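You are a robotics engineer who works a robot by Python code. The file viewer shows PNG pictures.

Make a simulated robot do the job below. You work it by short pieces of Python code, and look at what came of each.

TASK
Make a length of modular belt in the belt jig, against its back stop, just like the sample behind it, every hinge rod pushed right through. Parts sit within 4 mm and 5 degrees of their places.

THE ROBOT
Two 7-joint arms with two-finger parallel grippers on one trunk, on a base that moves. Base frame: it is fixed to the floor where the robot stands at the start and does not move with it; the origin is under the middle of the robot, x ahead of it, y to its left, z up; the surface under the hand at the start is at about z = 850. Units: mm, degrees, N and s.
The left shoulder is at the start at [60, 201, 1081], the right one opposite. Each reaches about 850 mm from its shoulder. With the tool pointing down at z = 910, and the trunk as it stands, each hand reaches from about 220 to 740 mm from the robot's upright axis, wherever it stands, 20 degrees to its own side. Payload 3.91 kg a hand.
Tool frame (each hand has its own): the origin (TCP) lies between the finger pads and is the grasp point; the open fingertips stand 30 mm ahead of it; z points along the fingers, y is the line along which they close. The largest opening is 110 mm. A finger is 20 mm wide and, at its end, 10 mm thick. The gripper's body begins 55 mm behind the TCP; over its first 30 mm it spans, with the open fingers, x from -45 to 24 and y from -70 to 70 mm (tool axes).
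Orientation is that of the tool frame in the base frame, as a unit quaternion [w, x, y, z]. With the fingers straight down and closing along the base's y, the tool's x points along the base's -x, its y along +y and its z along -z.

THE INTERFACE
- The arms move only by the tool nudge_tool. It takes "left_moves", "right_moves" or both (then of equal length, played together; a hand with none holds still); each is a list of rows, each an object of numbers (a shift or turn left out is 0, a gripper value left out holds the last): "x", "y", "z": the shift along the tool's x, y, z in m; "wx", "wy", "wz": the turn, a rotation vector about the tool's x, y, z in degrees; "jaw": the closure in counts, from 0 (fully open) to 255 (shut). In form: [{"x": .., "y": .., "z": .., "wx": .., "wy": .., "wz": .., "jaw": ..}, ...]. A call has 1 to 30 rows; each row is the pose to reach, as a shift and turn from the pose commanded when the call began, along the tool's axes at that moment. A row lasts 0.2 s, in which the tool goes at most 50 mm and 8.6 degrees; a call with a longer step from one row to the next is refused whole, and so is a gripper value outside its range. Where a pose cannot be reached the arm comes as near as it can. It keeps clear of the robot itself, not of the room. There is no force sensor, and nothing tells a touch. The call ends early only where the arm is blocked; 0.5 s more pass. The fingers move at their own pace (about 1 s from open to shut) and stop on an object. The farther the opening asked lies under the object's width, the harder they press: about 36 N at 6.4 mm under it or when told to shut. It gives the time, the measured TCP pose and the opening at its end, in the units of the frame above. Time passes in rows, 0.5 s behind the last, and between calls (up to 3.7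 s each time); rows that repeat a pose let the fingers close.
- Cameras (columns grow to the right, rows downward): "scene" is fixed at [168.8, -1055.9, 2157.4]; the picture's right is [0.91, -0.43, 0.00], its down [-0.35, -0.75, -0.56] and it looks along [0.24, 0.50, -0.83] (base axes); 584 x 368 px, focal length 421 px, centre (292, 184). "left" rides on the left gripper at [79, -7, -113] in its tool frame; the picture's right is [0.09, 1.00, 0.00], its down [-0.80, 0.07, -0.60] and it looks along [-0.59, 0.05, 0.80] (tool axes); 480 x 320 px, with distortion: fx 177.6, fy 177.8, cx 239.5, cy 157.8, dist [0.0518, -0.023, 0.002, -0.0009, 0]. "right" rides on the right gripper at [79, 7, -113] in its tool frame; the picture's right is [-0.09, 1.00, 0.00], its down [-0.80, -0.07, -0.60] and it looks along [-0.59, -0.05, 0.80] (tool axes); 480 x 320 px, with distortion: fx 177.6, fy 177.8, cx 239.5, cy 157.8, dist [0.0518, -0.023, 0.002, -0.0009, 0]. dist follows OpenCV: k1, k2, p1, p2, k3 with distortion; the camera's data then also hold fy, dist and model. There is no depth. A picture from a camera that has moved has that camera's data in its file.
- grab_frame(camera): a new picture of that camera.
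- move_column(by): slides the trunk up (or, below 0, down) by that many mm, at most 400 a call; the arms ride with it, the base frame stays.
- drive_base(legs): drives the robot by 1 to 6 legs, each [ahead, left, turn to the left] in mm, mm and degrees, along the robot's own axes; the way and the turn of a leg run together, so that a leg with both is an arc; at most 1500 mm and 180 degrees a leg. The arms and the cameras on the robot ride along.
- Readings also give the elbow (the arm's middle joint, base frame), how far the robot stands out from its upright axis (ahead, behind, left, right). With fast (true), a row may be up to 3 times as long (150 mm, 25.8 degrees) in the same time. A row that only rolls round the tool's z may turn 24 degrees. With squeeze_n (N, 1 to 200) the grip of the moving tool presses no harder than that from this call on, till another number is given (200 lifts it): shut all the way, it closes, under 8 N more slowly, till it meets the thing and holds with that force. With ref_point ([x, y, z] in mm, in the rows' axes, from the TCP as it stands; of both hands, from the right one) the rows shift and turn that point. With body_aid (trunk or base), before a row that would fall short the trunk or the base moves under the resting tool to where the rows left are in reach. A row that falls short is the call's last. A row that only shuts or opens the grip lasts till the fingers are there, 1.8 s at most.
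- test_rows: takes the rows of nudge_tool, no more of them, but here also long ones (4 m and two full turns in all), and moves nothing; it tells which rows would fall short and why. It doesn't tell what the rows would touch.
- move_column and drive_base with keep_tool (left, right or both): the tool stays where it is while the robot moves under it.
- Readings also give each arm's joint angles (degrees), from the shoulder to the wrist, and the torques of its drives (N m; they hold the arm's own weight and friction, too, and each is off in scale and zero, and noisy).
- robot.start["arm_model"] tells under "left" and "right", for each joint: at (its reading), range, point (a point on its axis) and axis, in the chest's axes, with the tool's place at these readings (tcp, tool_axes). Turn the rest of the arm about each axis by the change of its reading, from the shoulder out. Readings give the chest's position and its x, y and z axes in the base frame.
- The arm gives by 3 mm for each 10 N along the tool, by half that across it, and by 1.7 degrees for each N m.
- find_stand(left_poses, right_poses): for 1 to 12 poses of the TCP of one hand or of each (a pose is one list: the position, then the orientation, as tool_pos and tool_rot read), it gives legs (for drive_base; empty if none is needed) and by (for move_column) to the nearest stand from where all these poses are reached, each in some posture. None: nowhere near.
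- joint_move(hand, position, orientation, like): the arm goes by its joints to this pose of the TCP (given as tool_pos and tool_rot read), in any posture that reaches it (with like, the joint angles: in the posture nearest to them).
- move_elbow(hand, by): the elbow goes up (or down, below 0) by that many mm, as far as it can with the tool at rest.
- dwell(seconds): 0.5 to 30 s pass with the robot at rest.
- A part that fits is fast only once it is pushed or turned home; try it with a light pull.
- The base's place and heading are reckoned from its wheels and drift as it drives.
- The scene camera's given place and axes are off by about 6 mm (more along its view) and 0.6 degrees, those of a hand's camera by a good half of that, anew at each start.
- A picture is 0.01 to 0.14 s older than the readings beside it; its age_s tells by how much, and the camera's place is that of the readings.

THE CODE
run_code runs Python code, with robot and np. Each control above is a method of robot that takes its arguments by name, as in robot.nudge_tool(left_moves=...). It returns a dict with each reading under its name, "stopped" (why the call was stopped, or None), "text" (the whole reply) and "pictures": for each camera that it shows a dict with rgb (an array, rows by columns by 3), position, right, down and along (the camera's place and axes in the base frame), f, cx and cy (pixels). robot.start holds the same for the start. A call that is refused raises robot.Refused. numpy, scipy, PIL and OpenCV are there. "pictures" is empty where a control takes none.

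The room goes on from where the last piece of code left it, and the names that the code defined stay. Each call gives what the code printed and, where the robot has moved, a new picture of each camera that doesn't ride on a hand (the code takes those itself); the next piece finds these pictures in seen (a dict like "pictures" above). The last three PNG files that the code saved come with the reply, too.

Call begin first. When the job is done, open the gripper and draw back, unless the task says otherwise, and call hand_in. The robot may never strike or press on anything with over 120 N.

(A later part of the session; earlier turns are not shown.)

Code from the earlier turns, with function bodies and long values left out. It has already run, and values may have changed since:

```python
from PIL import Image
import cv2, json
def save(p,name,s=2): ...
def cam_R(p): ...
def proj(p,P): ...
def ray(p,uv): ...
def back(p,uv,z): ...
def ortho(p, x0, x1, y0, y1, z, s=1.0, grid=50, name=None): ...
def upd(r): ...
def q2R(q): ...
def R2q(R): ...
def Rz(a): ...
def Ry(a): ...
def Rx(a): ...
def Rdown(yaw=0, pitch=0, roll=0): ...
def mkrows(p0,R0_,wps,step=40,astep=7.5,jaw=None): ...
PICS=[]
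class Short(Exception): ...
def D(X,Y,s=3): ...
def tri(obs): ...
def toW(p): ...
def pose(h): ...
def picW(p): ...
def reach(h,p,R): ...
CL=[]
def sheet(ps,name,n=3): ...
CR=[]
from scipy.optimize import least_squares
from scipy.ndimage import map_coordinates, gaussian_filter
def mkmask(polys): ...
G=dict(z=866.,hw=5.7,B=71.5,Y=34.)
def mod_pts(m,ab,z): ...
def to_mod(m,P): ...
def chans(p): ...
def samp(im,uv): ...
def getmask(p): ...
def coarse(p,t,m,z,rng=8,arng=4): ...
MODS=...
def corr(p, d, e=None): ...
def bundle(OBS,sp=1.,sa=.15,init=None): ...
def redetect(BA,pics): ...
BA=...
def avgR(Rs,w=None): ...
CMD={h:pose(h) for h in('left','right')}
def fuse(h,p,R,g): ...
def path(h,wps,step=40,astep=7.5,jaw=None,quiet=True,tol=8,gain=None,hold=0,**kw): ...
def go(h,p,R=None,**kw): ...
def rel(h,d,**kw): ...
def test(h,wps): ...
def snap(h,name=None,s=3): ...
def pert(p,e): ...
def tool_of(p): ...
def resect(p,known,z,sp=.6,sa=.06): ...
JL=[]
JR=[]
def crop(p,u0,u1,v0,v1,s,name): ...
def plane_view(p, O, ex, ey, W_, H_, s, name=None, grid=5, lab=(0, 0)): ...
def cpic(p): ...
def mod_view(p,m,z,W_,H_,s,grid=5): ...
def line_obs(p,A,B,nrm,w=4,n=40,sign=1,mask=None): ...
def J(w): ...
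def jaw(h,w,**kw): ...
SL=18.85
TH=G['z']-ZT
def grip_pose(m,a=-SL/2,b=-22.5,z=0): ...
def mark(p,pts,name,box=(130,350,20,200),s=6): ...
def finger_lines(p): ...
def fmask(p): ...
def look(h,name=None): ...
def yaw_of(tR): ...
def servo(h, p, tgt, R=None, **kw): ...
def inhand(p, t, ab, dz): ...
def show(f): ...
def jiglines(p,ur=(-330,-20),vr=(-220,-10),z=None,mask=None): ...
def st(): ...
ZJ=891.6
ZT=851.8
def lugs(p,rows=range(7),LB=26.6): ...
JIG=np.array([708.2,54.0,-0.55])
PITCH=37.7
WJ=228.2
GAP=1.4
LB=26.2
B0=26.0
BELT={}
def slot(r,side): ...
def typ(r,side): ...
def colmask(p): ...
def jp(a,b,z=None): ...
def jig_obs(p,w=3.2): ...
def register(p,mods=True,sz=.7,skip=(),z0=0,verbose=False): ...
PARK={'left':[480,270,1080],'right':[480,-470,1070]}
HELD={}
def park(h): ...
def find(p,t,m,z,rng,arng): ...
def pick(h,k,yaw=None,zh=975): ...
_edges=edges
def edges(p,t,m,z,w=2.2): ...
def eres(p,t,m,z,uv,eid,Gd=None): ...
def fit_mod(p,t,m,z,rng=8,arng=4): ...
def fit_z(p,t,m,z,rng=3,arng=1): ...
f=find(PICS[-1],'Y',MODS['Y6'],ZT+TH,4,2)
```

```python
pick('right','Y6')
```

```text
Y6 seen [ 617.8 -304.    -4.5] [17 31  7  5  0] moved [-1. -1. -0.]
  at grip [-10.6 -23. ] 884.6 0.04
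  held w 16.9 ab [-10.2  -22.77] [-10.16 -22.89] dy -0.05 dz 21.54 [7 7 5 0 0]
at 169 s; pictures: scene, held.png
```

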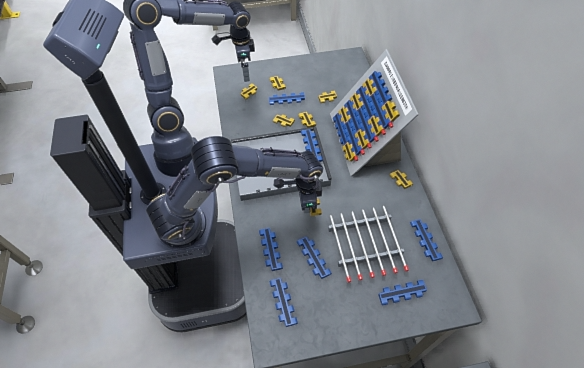

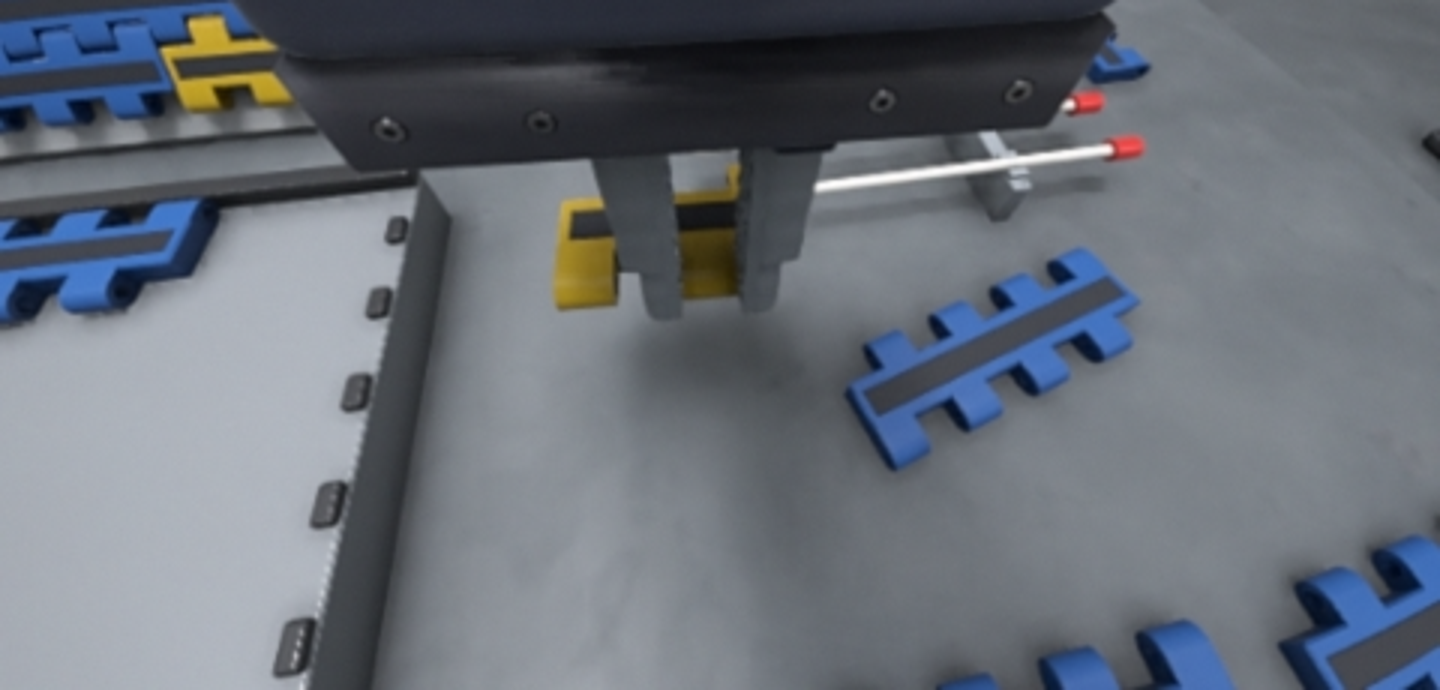

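```python
def target(r,side):
    T=slot(r,side); da=[];db=[]
    for (rr,ss),m in BELT.items():
        if rr==r-1:
            d=to_mod(slot(rr,ss),m); ov=(ss==side) or typ(rr,ss)=='B' and typ(r,side)=='B'
            if ov: da.append(d[0]); db.append(d[1])
    a=.7*np.mean(da) if da else 0; b=.6*np.mean(db) if db else 0
    if side=='R' and (r,'L') in BELT:
        d=to_mod(slot(r,'L'),BELT[(r,'L')]); a=min(a,d[0]+.4) if da else d[0]*.7; b=(b+d[1])/2
    return np.r_[mod_pts(T,np.array([a,b]),0)[:2],T[2]]
def state(h,T,name=None,contact=False,pr=True):
    H=HELD[h]; p=look(h,name); q=register(p,sz=1.0); tp,tR=tool_of(q)
    if contact: H['dz']=tp[2]-(ZJ+TH)
    f=inhand(q,H['t'],H['ab'],H['dz'])
    if f is not None and max(f['n'][2:])>=3 and np.abs(f['ab']-H['ab']).max()<3:
        if 'dzz' in f and H['t']=='B': H['dz']=f['dzz']; H['ab']=f['abz']
        else: H['ab']=f['ab']
        if H['t']=='B': H['dy']=f['dy']
    else: print('   (no in-hand fit)')
    y=yaw_of(tR)+H['dy']; c=mod_pts((tp[0],tp[1],y),-H['ab'],0); m=np.array([c[0],c[1],y])
    d=to_mod(T,m); up=tp[2]-H['dz']-TH-ZJ
    if pr: print('   a %.2f b %.2f up %.2f yaw %.2f | ab'%(d[0],d[1],up,y-T[2]),H['ab'].round(2),'dz %.2f'%H['dz'],'e',q['e'][:3].round(1),'sd',q['sd'].round(2),q['nobs'],'chi %.0f'%q['chi'],'cmd-tool',(CMD[h][0]-tp).round(1))
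    return dict(q=q,m=m,a=d[0],b=d[1],up=up,yaw=y-T[2],tp=tp)
def shift(h,T,da,db,dz=0,dyaw=0,**kw):
    d=mod_pts((0,0,T[2]),np.array([da,db],float),dz); H=HELD.get(h)
    if H: d+=mod_pts((0,0,T[2]+dyaw),H['ab'],0)-mod_pts((0,0,T[2]),H['ab'],0)
    return go(h,CMD[h][0]+d,Rz(dyaw)@CMD[h][1],gain=0,**kw)
def place1(h,r,side,zh=975):
    H=HELD[h]; assert H['t']==typ(r,side); T=target(r,side); H['T']=T; H['slot']=(r,side)
    print('target',(r,side),to_mod(slot(r,side),T).round(2))
    a0,b0=(-1.5,-19) if side=='L' else (1.0,-29); H['a0'],H['b0']=a0,b0
    zc=ZJ+TH+H['dz']; R=Rdown(T[2]-H['dy'])
    P=grip_pose(T,H['ab'][0]+a0,H['ab'][1]+b0,zh)
    path(h,[(P,R),([P[0],P[1],zc+17],R)],step=30)
    for i in range(3):
        s=state(h,T)
        if abs(s['a']-a0)<.8 and abs(s['b']-b0)<1.5 and abs(s['yaw'])<.3: break
        shift(h,T,a0-s['a'],b0-s['b'],0,-s['yaw'])
    shift(h,T,a0-s['a'],b0-s['b'],-s['up']+2.5,-s['yaw'],step=8)
    s=state(h,T)
    shift(h,T,(a0-s['a'])*.5,0,-s['up']-1.6,0)
    s=state(h,T,'a.png',contact=H['t']=='Y')
    return s
s=place1('right',0,'R')
```

```text
target (0, 'R') [ 0.39 -0.05]
   a 2.42 b -28.39 up 15.88 yaw 0.09 | ab [-10.23 -22.65] dz 21.54 e [-0.8  0.6 -1. ] sd [0.27 0.33 0.27] (5, [(0, 'L')]) chi 5 cmd-tool [-0.6 -1.   1. ]
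   a 1.05 b -29.30 up 15.32 yaw 0.11 | ab [-10.18 -22.63] dz 21.54 e [-0.8  0.8 -1.4] sd [0.27 0.33 0.28] (5, [(0, 'L')]) chi 5 cmd-tool [-0.3 -1.1  1.6]
   a 0.82 b -28.79 up 2.03 yaw 0.11 | ab [-10.18 -22.66] dz 21.54 e [-0.6  0.4 -0.3] sd [0.26 0.32 0.28] (5, [(0, 'L')]) chi 2 cmd-tool [-0.5 -0.8  2. ]
   a 0.93 b -30.26 up 0.00 yaw 0.11 | ab [ -9.89 -22.02] dz 20.64 e [-1.2  0.5 -1. ] sd [0.25 0.32 0.28] (5, [(0, 'L')]) chi 3 cmd-tool [ 0.3 -1.1  1.3]
at 173 s; pictures: scene, a.png
```

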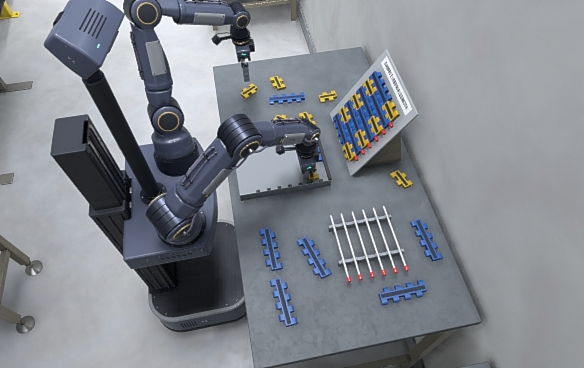

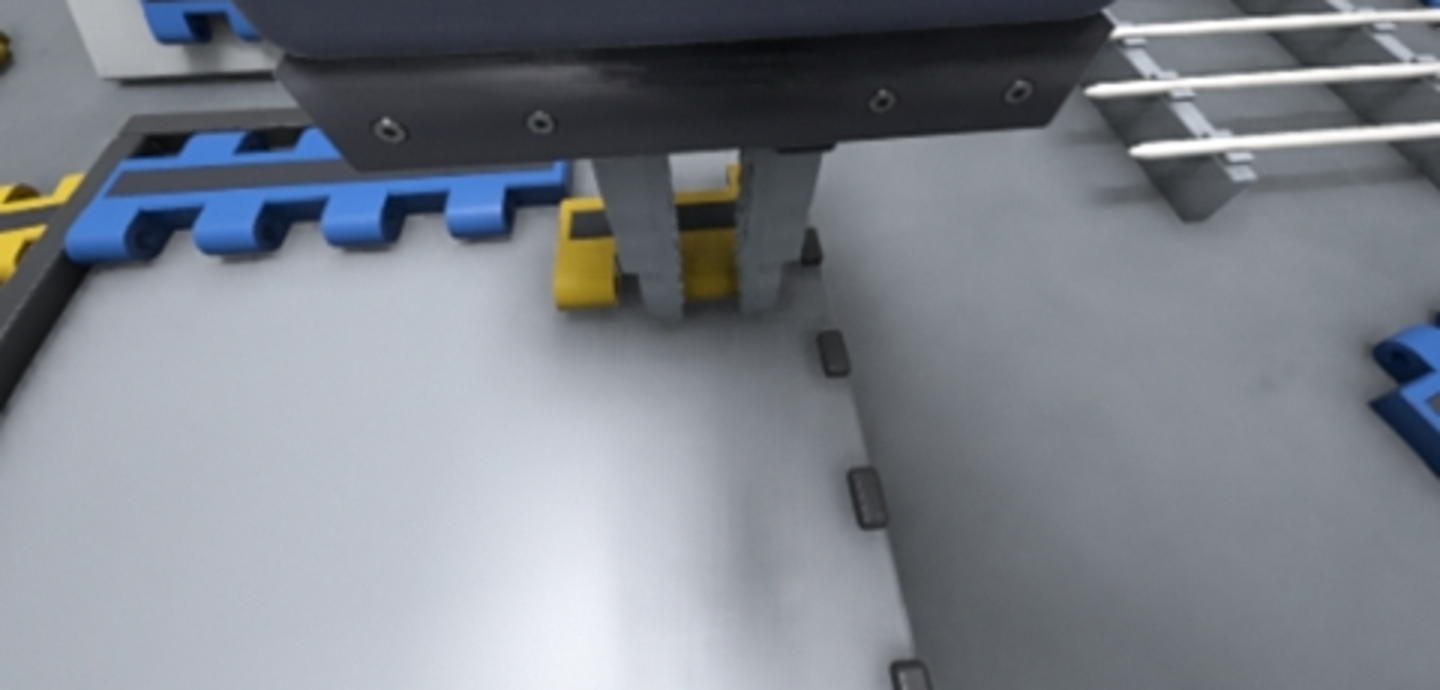

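```python
def place2(h,s,push=0):
    H=HELD[h]; T=H['T']; r,side=H['slot']
    gates=[-24,-19,-14.2,-10,-5,-1.2] if side=='R' else [-14.2,-10,-5,-1.2]
    if r==0: gates=[-24,-19,-10,-3]
    for g in gates:
        # sideways first if needed
        for i in range(5):
            lim=.45 if g in(-19,-10) else .9
            if abs(s['a'])<lim and abs(s['yaw'])<.25: break
            shift(h,T,-s['a']*.85,0,0,-s['yaw'] if abs(s['yaw'])>.12 else 0); s=state(h,T)
        else: raise Short('cannot centre')
        shift(h,T,-s['a']*.5,g-s['b'],0,0,step=5); s=state(h,T)
        if s['b']<g-2.3:
            shift(h,T,0,s['b']-g-1); raise Short('did not advance')
    if push:
        shift(h,T,-s['a']*.5,-s['b']+push); s=state(h,T)
        shift(h,T,0,-push*.6); s=state(h,T)
    else:
        for i in range(4):
            if abs(s['b'])<.4 and abs(s['a'])<.6: break
            shift(h,T,-s['a']*.6,-s['b']*.9); s=state(h,T)
    return s
def release(h,s):
    H=HELD[h]; T=H['T']; BELT[H['slot']]=s['m']
    jaw(h,25); HELD.pop(h)
    shift(h,T,0,-1.2,0); shift(h,T,0,-.8,25,step=12)
def survey(h,name='a.png',v=-60,z=1010,u=None,update=True):
    rmax=max(k[0] for k in BELT)
    u=u or slot(rmax,'L')[0]+min(rmax,3)*8+5
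    path(h,[(CMD[h][0]*[1,1,0]+[0,0,max(CMD[h][0][2],965)],CMD[h][1]),([u,v,z],Rdown(0))],jaw=0,hold=2)
    p=look(h); q=register(p,mods=False,sz=1.); 
    print('survey e',q['e'].round(2),q['sd'].round(2),q['nobs'],round(q['chi'],1))
    for k,m in sorted(BELT.items()):
        f=fit_z(q,typ(*k),m,ZJ+TH,3,1)
        if f is None or max(f['n'][2:])<3 or min(f['n'][:2])<12: print('  ',k,'not seen'); continue
        print('  ',k,'off slot',to_mod(slot(*k),f['m']).round(2),'yaw',round(f['m'][2]-JIG[2],2),'change',to_mod(m,f['m']).round(2),f['n'])
        if update: BELT[k]=(f['m']+m)/2 if np.linalg.norm(f['m'][:2]-m[:2])<.6 else f['m']
    if name: ortho(q,max(380,slot(rmax,'L')[0]-60),730,-215,90,ZJ+TH,4,grid=0,name=name)
    return q
s=place2('right',s,push=2)
release('right',s)
q=survey('right')
```

```text
a 0.22 b -30.71 up -0.01 yaw 0.12 | ab [ -9.98 -22.01] dz 20.64 e [-0.3  0.9 -0.8] sd [0.25 0.32 0.28] (5, [(0, 'L')]) chi 4 cmd-tool [ 0.8 -1.1  1.4]
   a -0.36 b -23.63 up 0.61 yaw 0.10 | ab [-10.1  -22.01] dz 20.64 e [-0.8  0.5  0.1] sd [0.25 0.27 0.27] (5, [(0, 'L')]) chi 3 cmd-tool [ 0.4 -0.6  0.7]
   a -0.43 b -18.68 up 0.42 yaw 0.10 | ab [-10.09 -22.03] dz 20.64 e [-0.5  1.  -1.2] sd [0.29 0.28 0.28] (4, [(0, 'L')]) chi 5 cmd-tool [ 0.1 -0.3  0.9]
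   a 0.83 b -10.35 up -0.25 yaw 0.13 | ab [-10.09 -22.01] dz 20.64 e [-0.8  0.8 -0.5] sd [0.26 0.27 0.27] (5, [(0, 'L')]) chi 11 cmd-tool [ 0.4 -1.3  1.6]
   a -0.69 b -3.71 up -0.19 yaw 0.11 | ab [-10.1  -22.03] dz 20.64 e [-0.6  0.9 -0.5] sd [0.26 0.26 0.27] (5, [(0, 'L')]) chi 4 cmd-tool [ 1.2 -0.2  1.5]
   a -0.28 b 0.06 up -0.07 yaw 0.10 | ab [-10.06 -21.9 ] dz 20.64 e [-1.   0.8 -0.5] sd [0.25 0.26 0.26] (5, [(0, 'L')]) chi 3 cmd-tool [ 3.  -0.4  1.4]
   a -0.17 b 0.04 up -0.09 yaw 0.10 | ab [-10.17 -21.87] dz 20.64 e [-1.   0.8 -0.5] sd [0.25 0.26 0.26] (5, [(0, 'L')]) chi 3 cmd-tool [ 1.8 -0.4  1.4]
survey e [-1.53  0.89 -0.56  0.01  0.01 -0.01] [0.5  0.43 0.3 ] (4, []) 1.6
   (0, 'L') off slot [ 0.94 -0.05] yaw 0.02 change [0.39 0.05] [69 69  7  7  0]
   (0, 'R') off slot [-0.55  0.06] yaw 0.04 change [-0.77  0.07] [31 31  7  7  0]
at 181 s; pictures: scene, a.png
```

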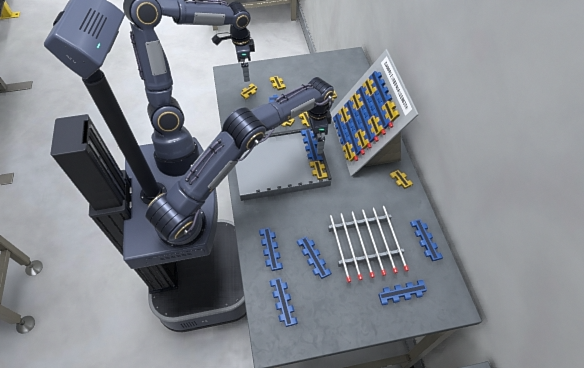

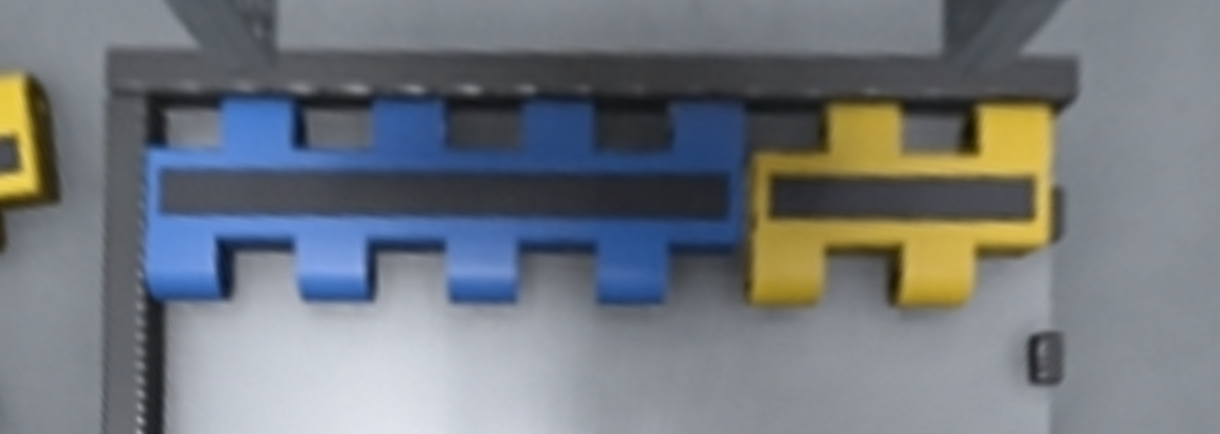

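```python
def both(q):
    for k,m in sorted(BELT.items()):
        f=fit_z(q,typ(*k),m,ZJ+TH,3,1)
        if f is None: continue
        print('  ',k,to_mod(slot(*k),f['m']).round(2),f['n'],np.round(f['ends'],2),'z',round(f.get('mz',[0]*4)[3]-ZJ-TH,2))
both(q)
for pp in([700,-90,975],[690,-120,960]):
    go('right',pp,Rdown(0)); q=register(look('right'),mods=False,sz=1.,verbose=True); print(q['e'].round(2),q['nobs']); both(q)
ortho(q,640,715,-190,70,ZJ+TH,6,grid=0,name='a.png');
```

```text
(0, 'L') [ 0.94 -0.05] [69 69  7  7  0] [ 0.05  0.02 -0.13 -0.15   nan] z -0.31
   (0, 'R') [-0.55  0.06] [31 31  7  7  0] [-0.09 -0.1  -0.11 -0.11   nan] z -0.84
    0 0 0.04
    0 -228.2 -0.03
    1 -70.7 0.02
    0 -228.2 -0.02
[-1.19  1.04 -0.81  0.    0.01 -0.01] (4, [])
   (0, 'L') [0.98 0.05] [69 69  7  7  0] [ 0.07  0.06 -0.19 -0.15   nan] z -0.45
   (0, 'R') [-0.61  0.19] [31 31  7  7  0] [-0.09 -0.09 -0.06 -0.06   nan] z -0.3
    0 0 0.05
    0 -228.2 -0.04
    1 -70.7 0.03
    0 -228.2 -0.01
[-2.15  0.1  -1.01 -0.01  0.02 -0.02] (4, [])
   (0, 'L') [ 1.13 -0.18] [61 69  7  7  0] [ 0.1   0.07 -0.18 -0.18   nan] z -0.44
   (0, 'R') [-0.37  0.05] [31 31  7  7  0] [-0.09 -0.1   0.08  0.07   nan] z 0.29
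at 182 s; pictures: scene, a.png
```

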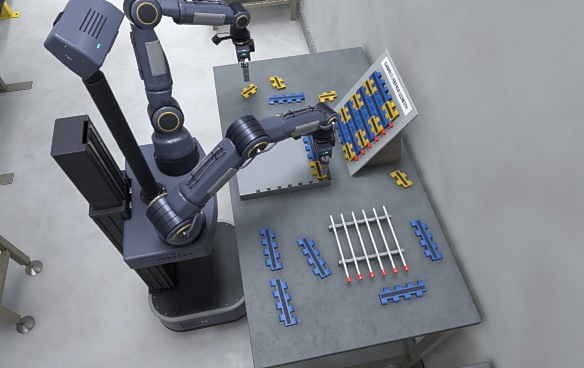

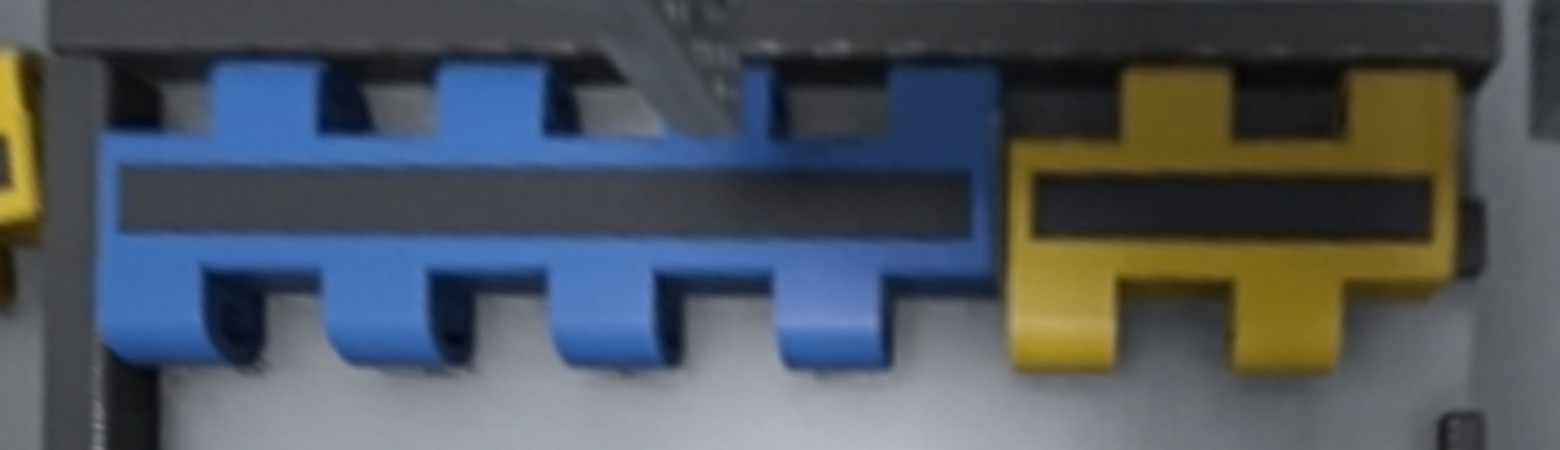

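```python
BELT[(0,'L')]=np.r_[mod_pts(slot(0,'L'),np.array([.9,-.05]),0)[:2],JIG[2]+.03]
AB0={'left':-9.0,'right':-9.9}
def regrip(h,key):
    m=BELT[key]; t=typ(*key); R=Rdown(m[2]); zc=ZJ+TH+20.3
    c=CMD[h][0]
    path(h,[([c[0],c[1],max(c[2],965)],CMD[h][1]),(grip_pose(m,AB0[h],-23,965),R),(grip_pose(m,AB0[h],-23,zc+20),R)],jaw=J(26))
    q=register(look(h)); servo(h,q,grip_pose(m,AB0[h],-23.2,zc),R,step=10)
    for i in range(4):
        q=register(look(h)); tp,tR=tool_of(q); d=grip_pose(m,AB0[h],-22.7,zc)-tp
        if np.abs(d).max()<.7: break
        rel(h,d*.85)
    print('regrip',to_mod(m,tp).round(2),jaw(h,0))
    BELT.pop(key)
    HELD[h]=dict(k=None,t=t,ab=to_mod(m,tp),dy=0.,dz=tp[2]-ZJ-TH,slot=key,T=target(*key))
    return state(h,HELD[h]['T'],contact=t=='Y')
s=regrip('right',(0,'R')); T=HELD['right']['T']; print(to_mod(slot(0,'R'),T))
for i in range(4):
    if abs(s['a'])<.25: break
    shift('right',T,-s['a'],0); s=state('right',T)
shift('right',T,0,1.2-s['b']); s=state('right',T)
jaw('right',25)
q=register(look('right')); f=fit_z(q,'Y',s['m'],ZJ+TH); print('after opening',to_mod(T,f['m']),f['n'],to_mod(f['m'],tool_of(q)[0]))
release('right',s); q=survey('right')
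```

```text
regrip [-10.14 -22.64] 16.8
   a -0.77 b -0.15 up 0.00 yaw 0.06 | ab [ -9.9 -21.7] dz 21.15 e [-1.4  0.7 -1.2] sd [0.25 0.26 0.26] (5, [(0, 'L')]) chi 5 cmd-tool [-0.7 -0.9 -0.1]
[ 0.63  -0.025]
   a -0.34 b -0.07 up 0.07 yaw 0.01 | ab [ -9.9  -21.77] dz 21.15 e [-1.   0.4 -0.2] sd [0.25 0.26 0.26] (5, [(0, 'L')]) chi 2 cmd-tool [-0.7 -0.5 -0.1]
   a 0.18 b -0.16 up 0.09 yaw 0.02 | ab [ -9.91 -21.75] dz 21.15 e [-1.   0.9 -0.2] sd [0.25 0.26 0.26] (5, [(0, 'L')]) chi 3 cmd-tool [-0.7 -0.7 -0.2]
   a 0.34 b -0.03 up 0.06 yaw 0.03 | ab [ -9.88 -21.7 ] dz 21.15 e [-1.   0.6 -0.2] sd [0.25 0.26 0.26] (5, [(0, 'L')]) chi 3 cmd-tool [ 0.5 -0.9 -0.1]
after opening [0.69748839 0.05142527] [13 11  0  0  7] [ -9.62138403 -21.14852945]
survey e [-1.22 -0.04 -1.    0.    0.01 -0.02] [0.5  0.43 0.3 ] (4, []) 1.8
   (0, 'L') off slot [ 0.88 -0.09] yaw -0.02 change [-0.02 -0.04] [69 69  7  7  0]
   (0, 'R') off slot [ 0.87 -0.11] yaw -0.18 change [-0.11 -0.06] [31 31  7  7  0]
at 191 s; pictures: scene, a.png
```

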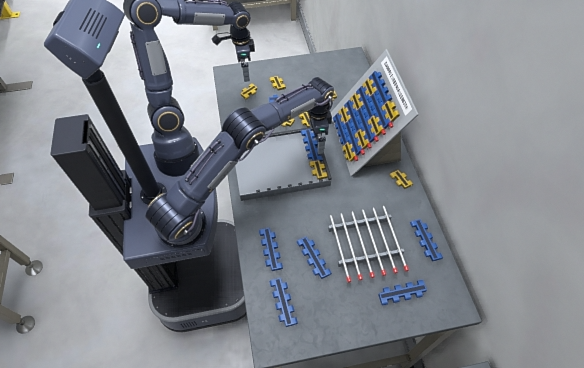

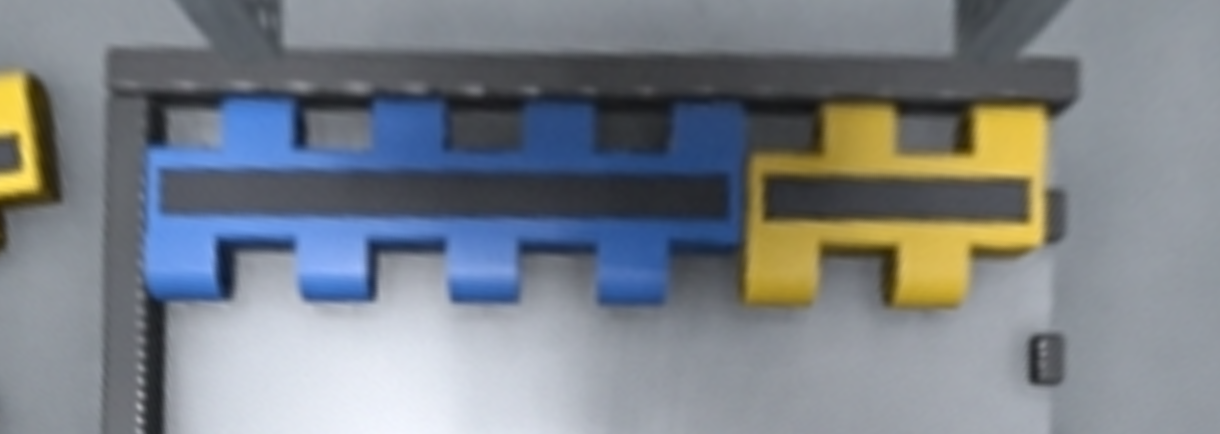

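```python
park('right')
pick('left','Y2')
s=place1('left',1,'L')
```

```text
Y2 seen [610.1 158.2  49.3] [17 31  4  3  0] moved [ 1.2 -1.   0. ]
Traceback (most recent call last):
  File "code42", line 3, in <module>
    pick('left','Y2')
    ~~~~^^^^^^^^^^^^^
  File "code35", line 23, in pick
    p=look(h); f=find(p,t,m,z,4,2); m=f['m']
                 ~~~~^^^^^^^^^^^^^
  File "code35", line 14, in find
    raise Short('module not found %s'%(None if f is None else (f['n'],f['rms']),))
Short: module not found (array([13, 12,  0,  0,  1]), 0.10865144559915)
at 198 s; pictures: scene, fail.png
```

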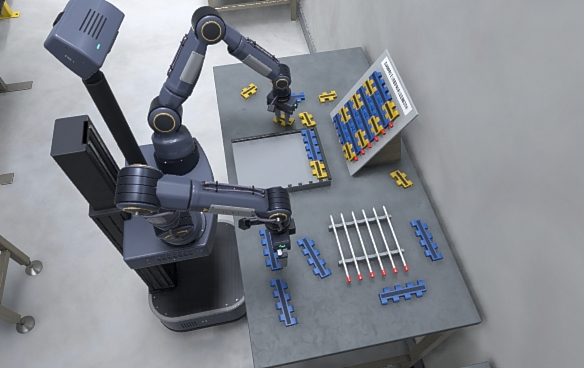

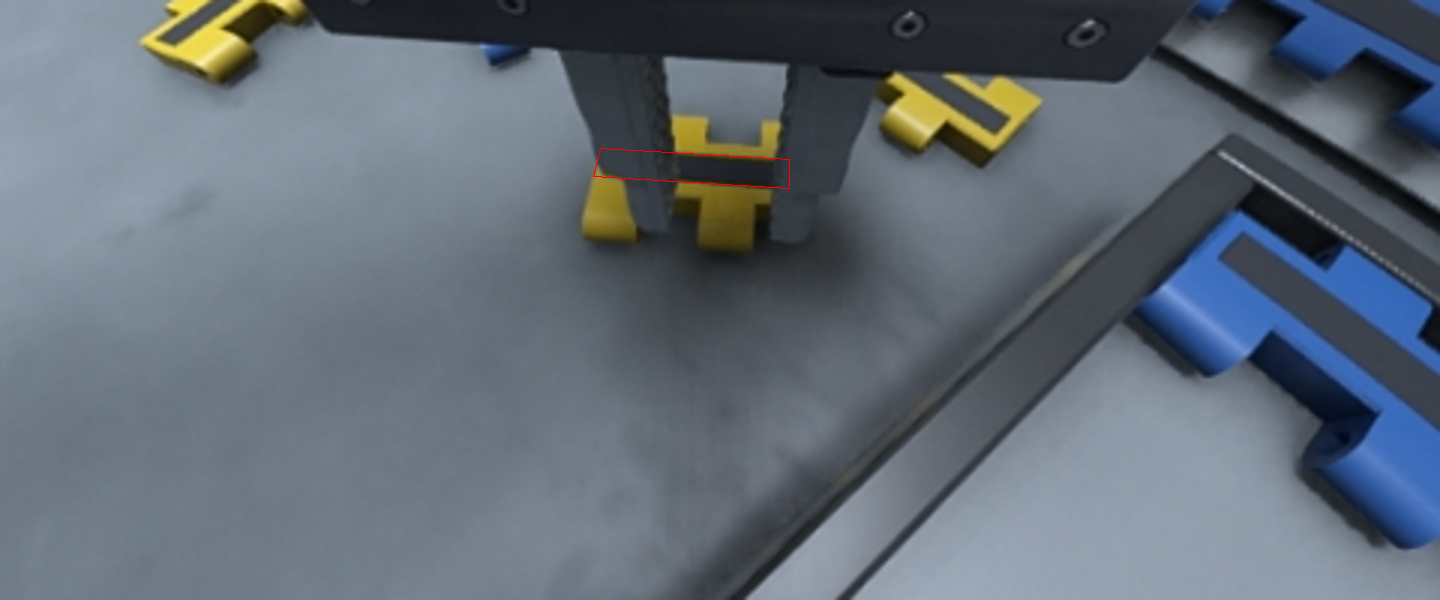

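```python
def edges(p,t,m,z,w=2.2):
    uv,eid=_edges(p,t,m,z,w)
    if t=='Y' and ((eid==2).sum()<3 or p.get('force4')) and to_mod(m,p['position'])[0]<G[t]:
        ch=chans(p); mk=getmask(p); b=np.linspace(-20,-11,7); ts=np.arange(-2.5,2.51,.1)
        base=np.stack([np.full(7,G[t]+G['eo']),b],-1); nrm=np.array([1.,0])
        u2=proj(p,mod_pts(m,base[:,None]+nrm*ts[None,:,None],z))
        ok=(samp(mk.astype(np.float32),u2[:,20:30])>.5).all(1)
        yl=ch['Y']-p['rgb'][...,2].astype(np.float32)
        pr=-map_coordinates(yl,[u2[...,1],u2[...,0]],order=3,mode='nearest')
        g=np.gradient(gaussian_filter(pr,(0,3),mode='nearest'),axis=1); i=g.argmax(1)
        ok&=(i>1)&(i<len(ts)-2)&(pr[:,-1]-pr[:,0]>40)
        gw=np.clip(g-.6*g.max(1,keepdims=True),0,None); tt=(gw*ts).sum(1)/(gw.sum(1)+1e-9)
        uv=np.vstack([uv,proj(p,mod_pts(m,base+nrm*tt[:,None],z))[ok]]); eid=np.r_[eid,[4]*int(ok.sum())].astype(int)
    return uv,eid
f=find(PICS[-1],'Y',MODS['Y2'],ZT+TH,4,2); print(f['m'],f['n'],to_mod(f['m'],tool_of(PICS[-1])[0]))
pick('left','Y2')
s=place1('left',1,'L')
```

```text
Traceback (most recent call last):
  File "code43", line 16, in <module>
    f=find(PICS[-1],'Y',MODS['Y2'],ZT+TH,4,2); print(f['m'],f['n'],to_mod(f['m'],tool_of(PICS[-1])[0]))
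  File "code35", line 14, in find
    raise Short('module not found %s'%(None if f is None else (f['n'],f['rms']),))
Short: module not found (array([13, 12,  0,  0,  0]), 0.11417357718460135)
at 198 s; pictures: fail.png
```

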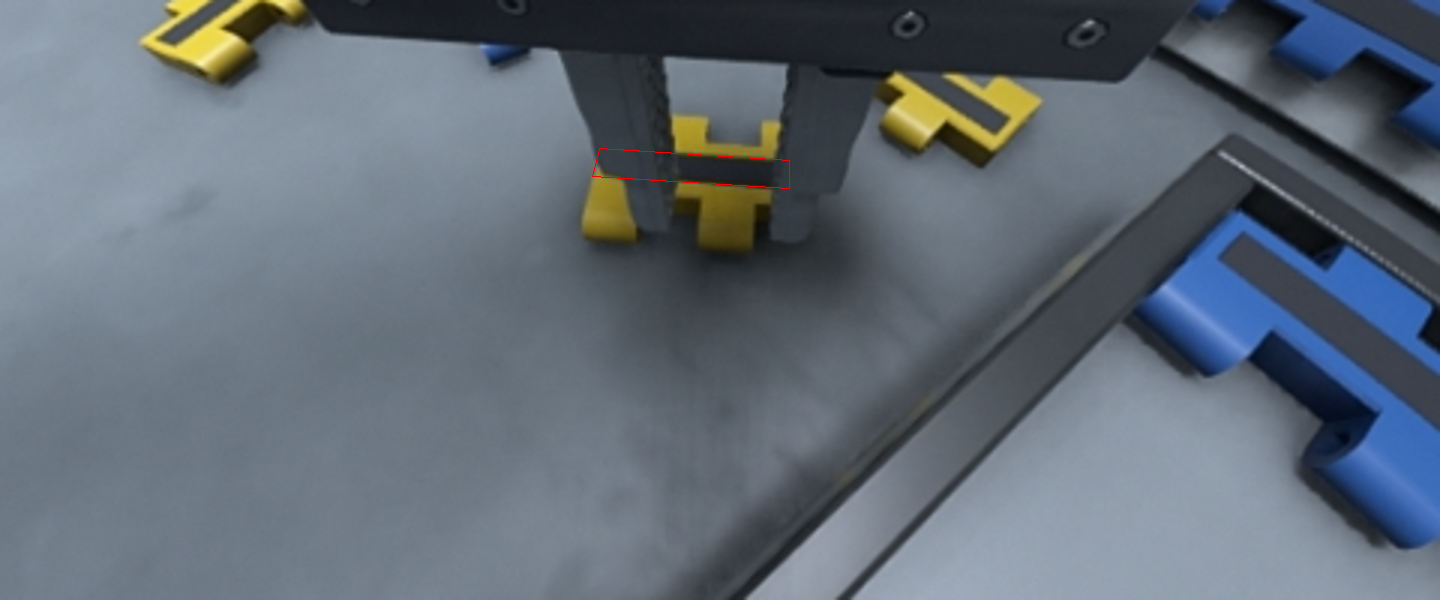

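```python
def coarse(p,t,m,z,rng=8,arng=4):
    ch=chans(p); hl=G[t]; hw=G['hw']; mk=getmask(p)
    a=np.linspace(-hl+2,hl-2,24)
    ins=[(x,b) for x in a for b in (-3.5,0,3.5)]+[(sg*(hl-1.5),b) for sg in(-1,1) for b in np.linspace(-3.5,3.5,10)]
    out=[(x,b) for x in a for b in (-8,8)]+[(sg*(hl+1.7),b) for sg in(-1,1) for b in np.linspace(-7,7,12)]
    if t=='Y' and to_mod(m,p['position'])[0]<hl and 'hand' in p and not p.get('inbelt'):
        out+=[(hl+3.5-d,b) for d in(1,2) for b in np.linspace(-19,-13,4)]+[(a_,b) for a_ in(-2,-17) for b in np.linspace(-19,-13,4)]
        ins+=[(hl+3.5+d,b) for d in(1,2) for b in np.linspace(-19,-13,4)]
    ins=np.array(ins); out=np.array(out)
    col=np.clip(ch['c'+t],0,.6); best=(-9,None)
    du=np.arange(-rng,rng+.1,1.); DU,DV=np.meshgrid(du,du); off=np.stack([DU.ravel(),DV.ravel(),0*DU.ravel()],-1)[:,None]
    mkf=mk.astype(np.float32)
    for da in np.arange(-arng,arng+.1,1.):
        mm=(m[0],m[1],m[2]+da)
        ui=proj(p,mod_pts(mm,ins,z)[None]+off); uo=proj(p,mod_pts(mm,out,z)[None]+off)
        wi=samp(mkf,ui); wo=samp(mkf,uo)
        sc=-((.6-samp(col,uo))*wo).sum(1)/(wo.sum(1)+3)-(samp(col,ui)*wi).sum(1)/(wi.sum(1)+3)+.6-2e-4*(off[:,0]**2).sum(1)-2e-4*da*da
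        sc-=.3*((wi.mean(1)<.1)|(wo.mean(1)<.1))
        i=sc.argmax()
        if sc[i]>best[0]: best=(sc[i],np.array([m[0]+off[i,0,0],m[1]+off[i,0,1],mm[2]]))
    return best
f=find(PICS[-1],'Y',MODS['Y2'],ZT+TH,4,2); print(f['m'],f['n'],to_mod(f['m'],tool_of(PICS[-1])[0]))
f=find(PICS[-2],'Y',MODS['Y2']+[6,-6,3],ZT+TH,10,5); print(f['m'],f['n'])
```

```text
[608.98026321 158.04447211  49.34001123] [13 12  0  0  6] [ -8.14886204 -22.31855488]
[610.11376802 158.20011596  49.26414023] [17 31  4  3  0]
at 198 s; pictures: none, as the robot has not moved
```

```python
pick('left','Y2')
s=place1('left',1,'L')
```

```text
Y2 seen [608.9 158.3  49. ] [18 31  5  4  0] moved [-0.  -0.9 -0.2]
  at grip [ -9.9 -22.4] 884.8 -0.18
  held w 17.0 ab [ -8.6  -22.97] [ -8.48 -22.92] dy 1.33 dz 20.74 [8 7 0 0 7]
target (1, 'L') [ 0.62 -0.04]
   a -0.38 b -17.49 up 18.80 yaw 0.34 | ab [ -8.64 -22.84] dz 20.74 e [ 1.   0.9 -0.1] sd [0.51 0.33 0.25] (8, []) chi 4 cmd-tool [-1.4 -1.  -0.8]
   a -1.16 b -18.15 up 18.97 yaw -0.09 | ab [ -8.65 -22.78] dz 20.74 e [0.3 0.4 0.2] sd [0.51 0.34 0.25] (8, []) chi 3 cmd-tool [-2.3 -1.3 -1. ]
   a -1.97 b -20.88 up 2.48 yaw -0.17 | ab [ -8.75 -22.81] dz 20.74 e [0.  0.7 0. ] sd [0.55 0.33 0.27] (6, []) chi 2 cmd-tool [-0.4 -0.8 -0.9]
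   a -2.50 b -19.74 up 0.00 yaw -0.23 | ab [ -8.91 -23.45] dz 21.56 e [0.1 0.9 1. ] sd [0.55 0.33 0.27] (6, []) chi 2 cmd-tool [-0.8  0.1 -3.4]
at 209 s; pictures: scene, held.png, a.png
```

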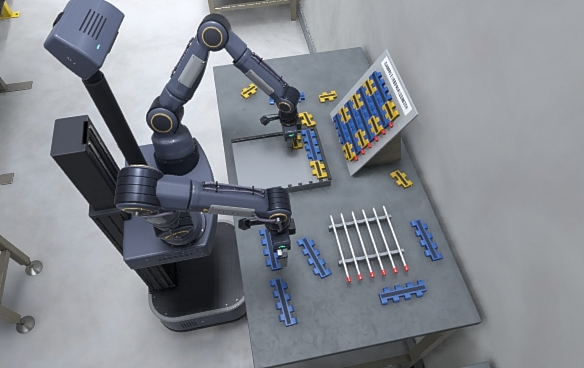

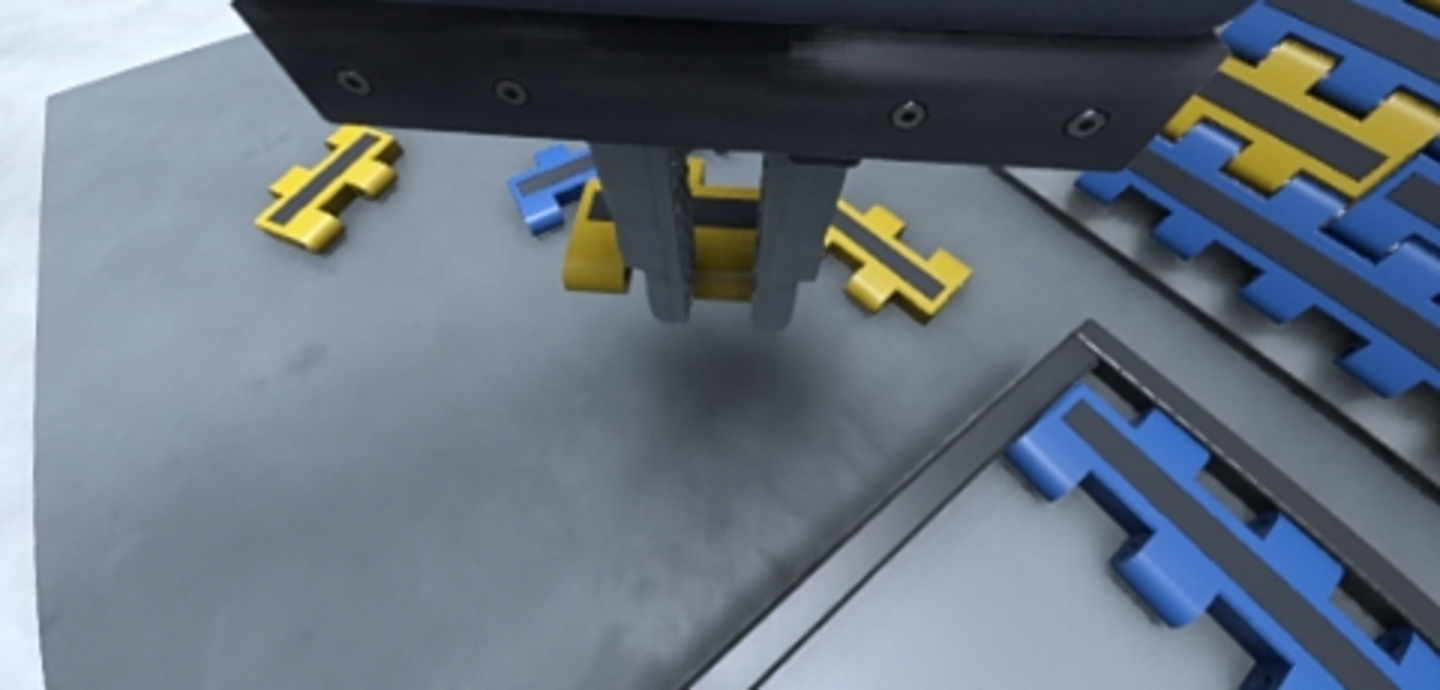

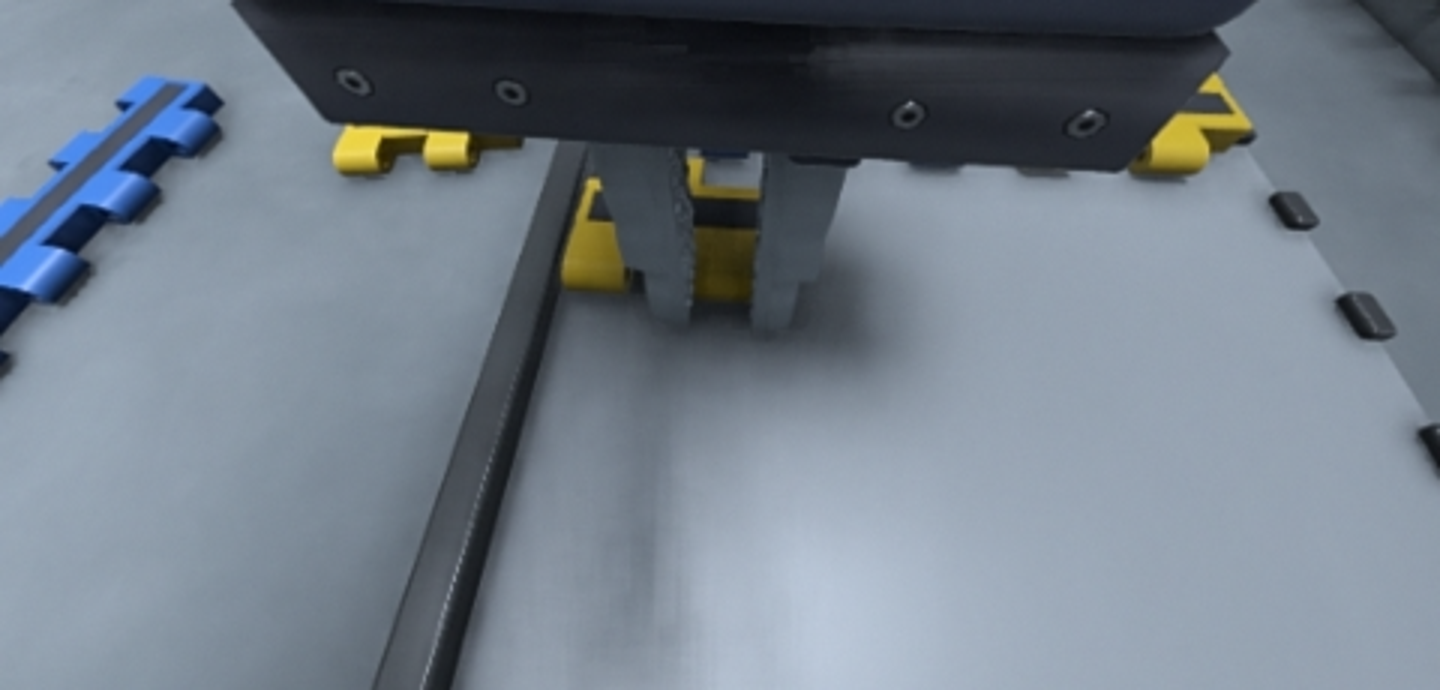

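```python
q=s['q']; tp,tR=tool_of(q); y=yaw_of(tR); H=HELD['left']
m=np.r_[mod_pts((tp[0],tp[1],y),-H['ab'],0)[:2],y]
Image.fromarray(np.clip((mod_view(q,m,ZJ+TH,100,70,12)/255.)**.7*255,0,255).astype(np.uint8)).save('a.png')
f=inhand(q,'Y',H['ab'],H['dz']); print(to_mod(m,back(q,f['uv'],ZJ+TH)).round(2).T,f['eid'])
```

```text
[[-15.68 -13.68 -11.68  -9.68  -7.68  -5.69  -3.68  -1.68 -14.01 -12.01 -10.01  -8.01  -6.01  -4.01  37.04  37.15  37.21  37.32  37.24  37.29  37.3 ]
 [  6.11   6.     6.05   5.9    5.76   5.64   5.71   5.67  -5.77  -5.85  -5.9   -5.86  -5.9   -5.96 -21.32 -19.82 -18.32 -16.82 -15.32 -13.82 -12.32]] [0 0 0 0 0 0 0 0 1 1 1 1 1 1 4 4 4 4 4 4 4]
at 209 s; pictures: a.png
```

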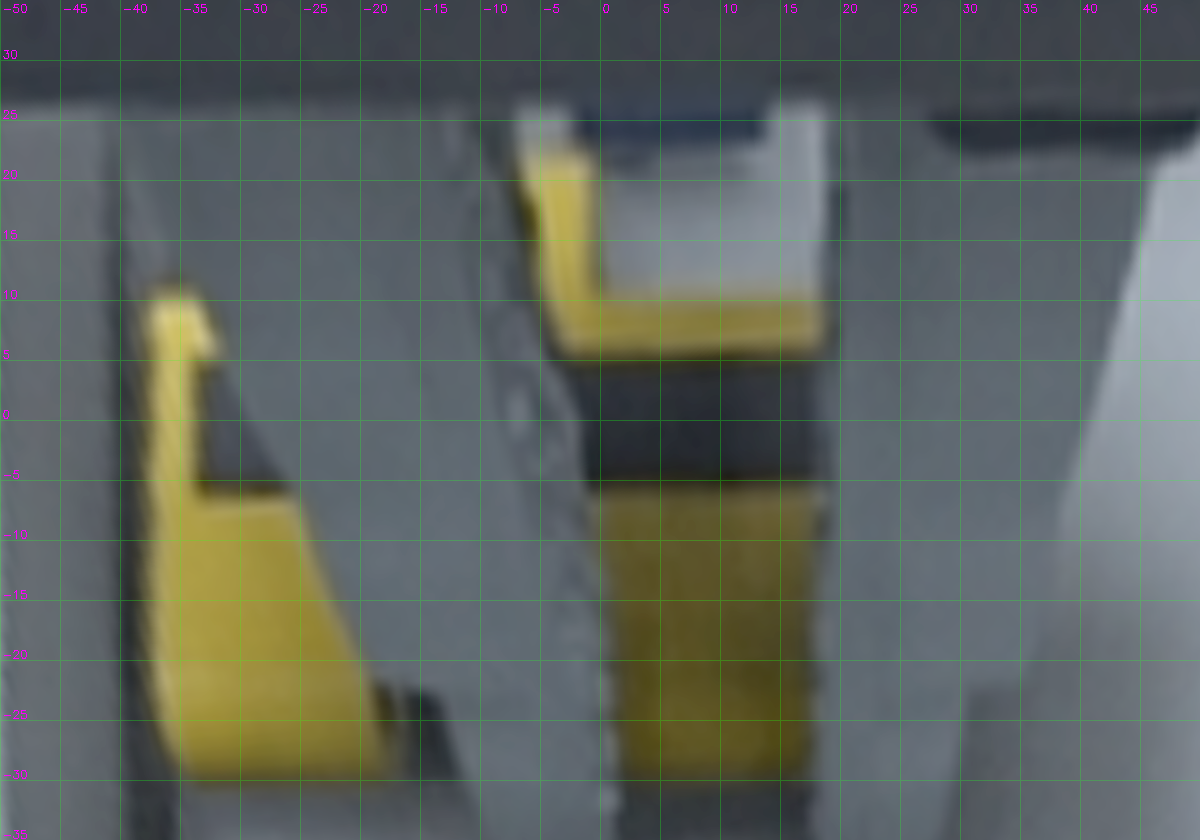

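```python
HELD['left']['dy']=0.5
rel('left',(0,0,1.5))
s=state('left',HELD['left']['T'])
s=place2('left',s)
mark(s['q'],[],'b.png')
release('left',s); q=survey('left')
```

```text
a -2.85 b -19.73 up -0.63 yaw -1.04 | ab [ -8.98 -23.52] dz 21.56 e [-0.   0.7  0.4] sd [0.55 0.33 0.27] (6, []) chi 2 cmd-tool [-0.7  0.1 -1.2]
   a -0.08 b -19.35 up -0.50 yaw -0.04 | ab [ -9.11 -23.58] dz 21.56 e [0.  0.1 0.8] sd [0.55 0.33 0.27] (6, []) chi 2 cmd-tool [-1.  -0.1 -1.4]
   a 0.45 b -15.03 up -0.45 yaw -0.05 | ab [ -9.03 -23.47] dz 21.56 e [-0.   0.5  0. ] sd [0.55 0.33 0.27] (6, []) chi 4 cmd-tool [-0.3 -0.7 -1.4]
   a 0.38 b -10.34 up -0.47 yaw -0.13 | ab [ -9.   -23.45] dz 21.56 e [ 0.4  1.9 -0. ] sd [0.55 0.33 0.26] (6, []) chi 3 cmd-tool [ 0.1 -0.9 -1.4]
   a 0.40 b -5.38 up -0.30 yaw -0.01 | ab [ -9.02 -23.52] dz 21.56 e [-0.8  0.1  0.9] sd [0.55 0.32 0.25] (6, []) chi 7 cmd-tool [ 0.5 -1.  -1.6]
   a 0.49 b -2.16 up -0.44 yaw -0.05 | ab [ -9.06 -23.47] dz 21.56 e [0.  0.6 0.9] sd [0.55 0.32 0.25] (6, []) chi 7 cmd-tool [ 1.4 -1.3 -1.4]
   a 0.55 b 0.01 up -0.61 yaw -0.04 | ab [ -9.   -23.52] dz 21.56 e [-1.2  0.7  0.1] sd [0.52 0.32 0.24] (6, [(0, 'R')]) chi 6 cmd-tool [ 1.2 -1.7 -1.3]
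survey e [-0.28  1.17 -0.35  0.01  0.01  0.  ] [0.45 0.41 0.25] (6, []) 1.3
   (0, 'L') off slot [ 0.89 -0.05] yaw 0.07 change [-0.    0.03] [58 60  1  7  0]
   (0, 'R') off slot [0.96 0.12] yaw -0.35 change [0.04 0.2 ] [15 31  7  7  0]
   (1, 'L') off slot [0.86 0.37] yaw 0.14 change [-0.31  0.41] [31 31  7  7  0]
at 218 s; pictures: scene, b.png, a.png
```

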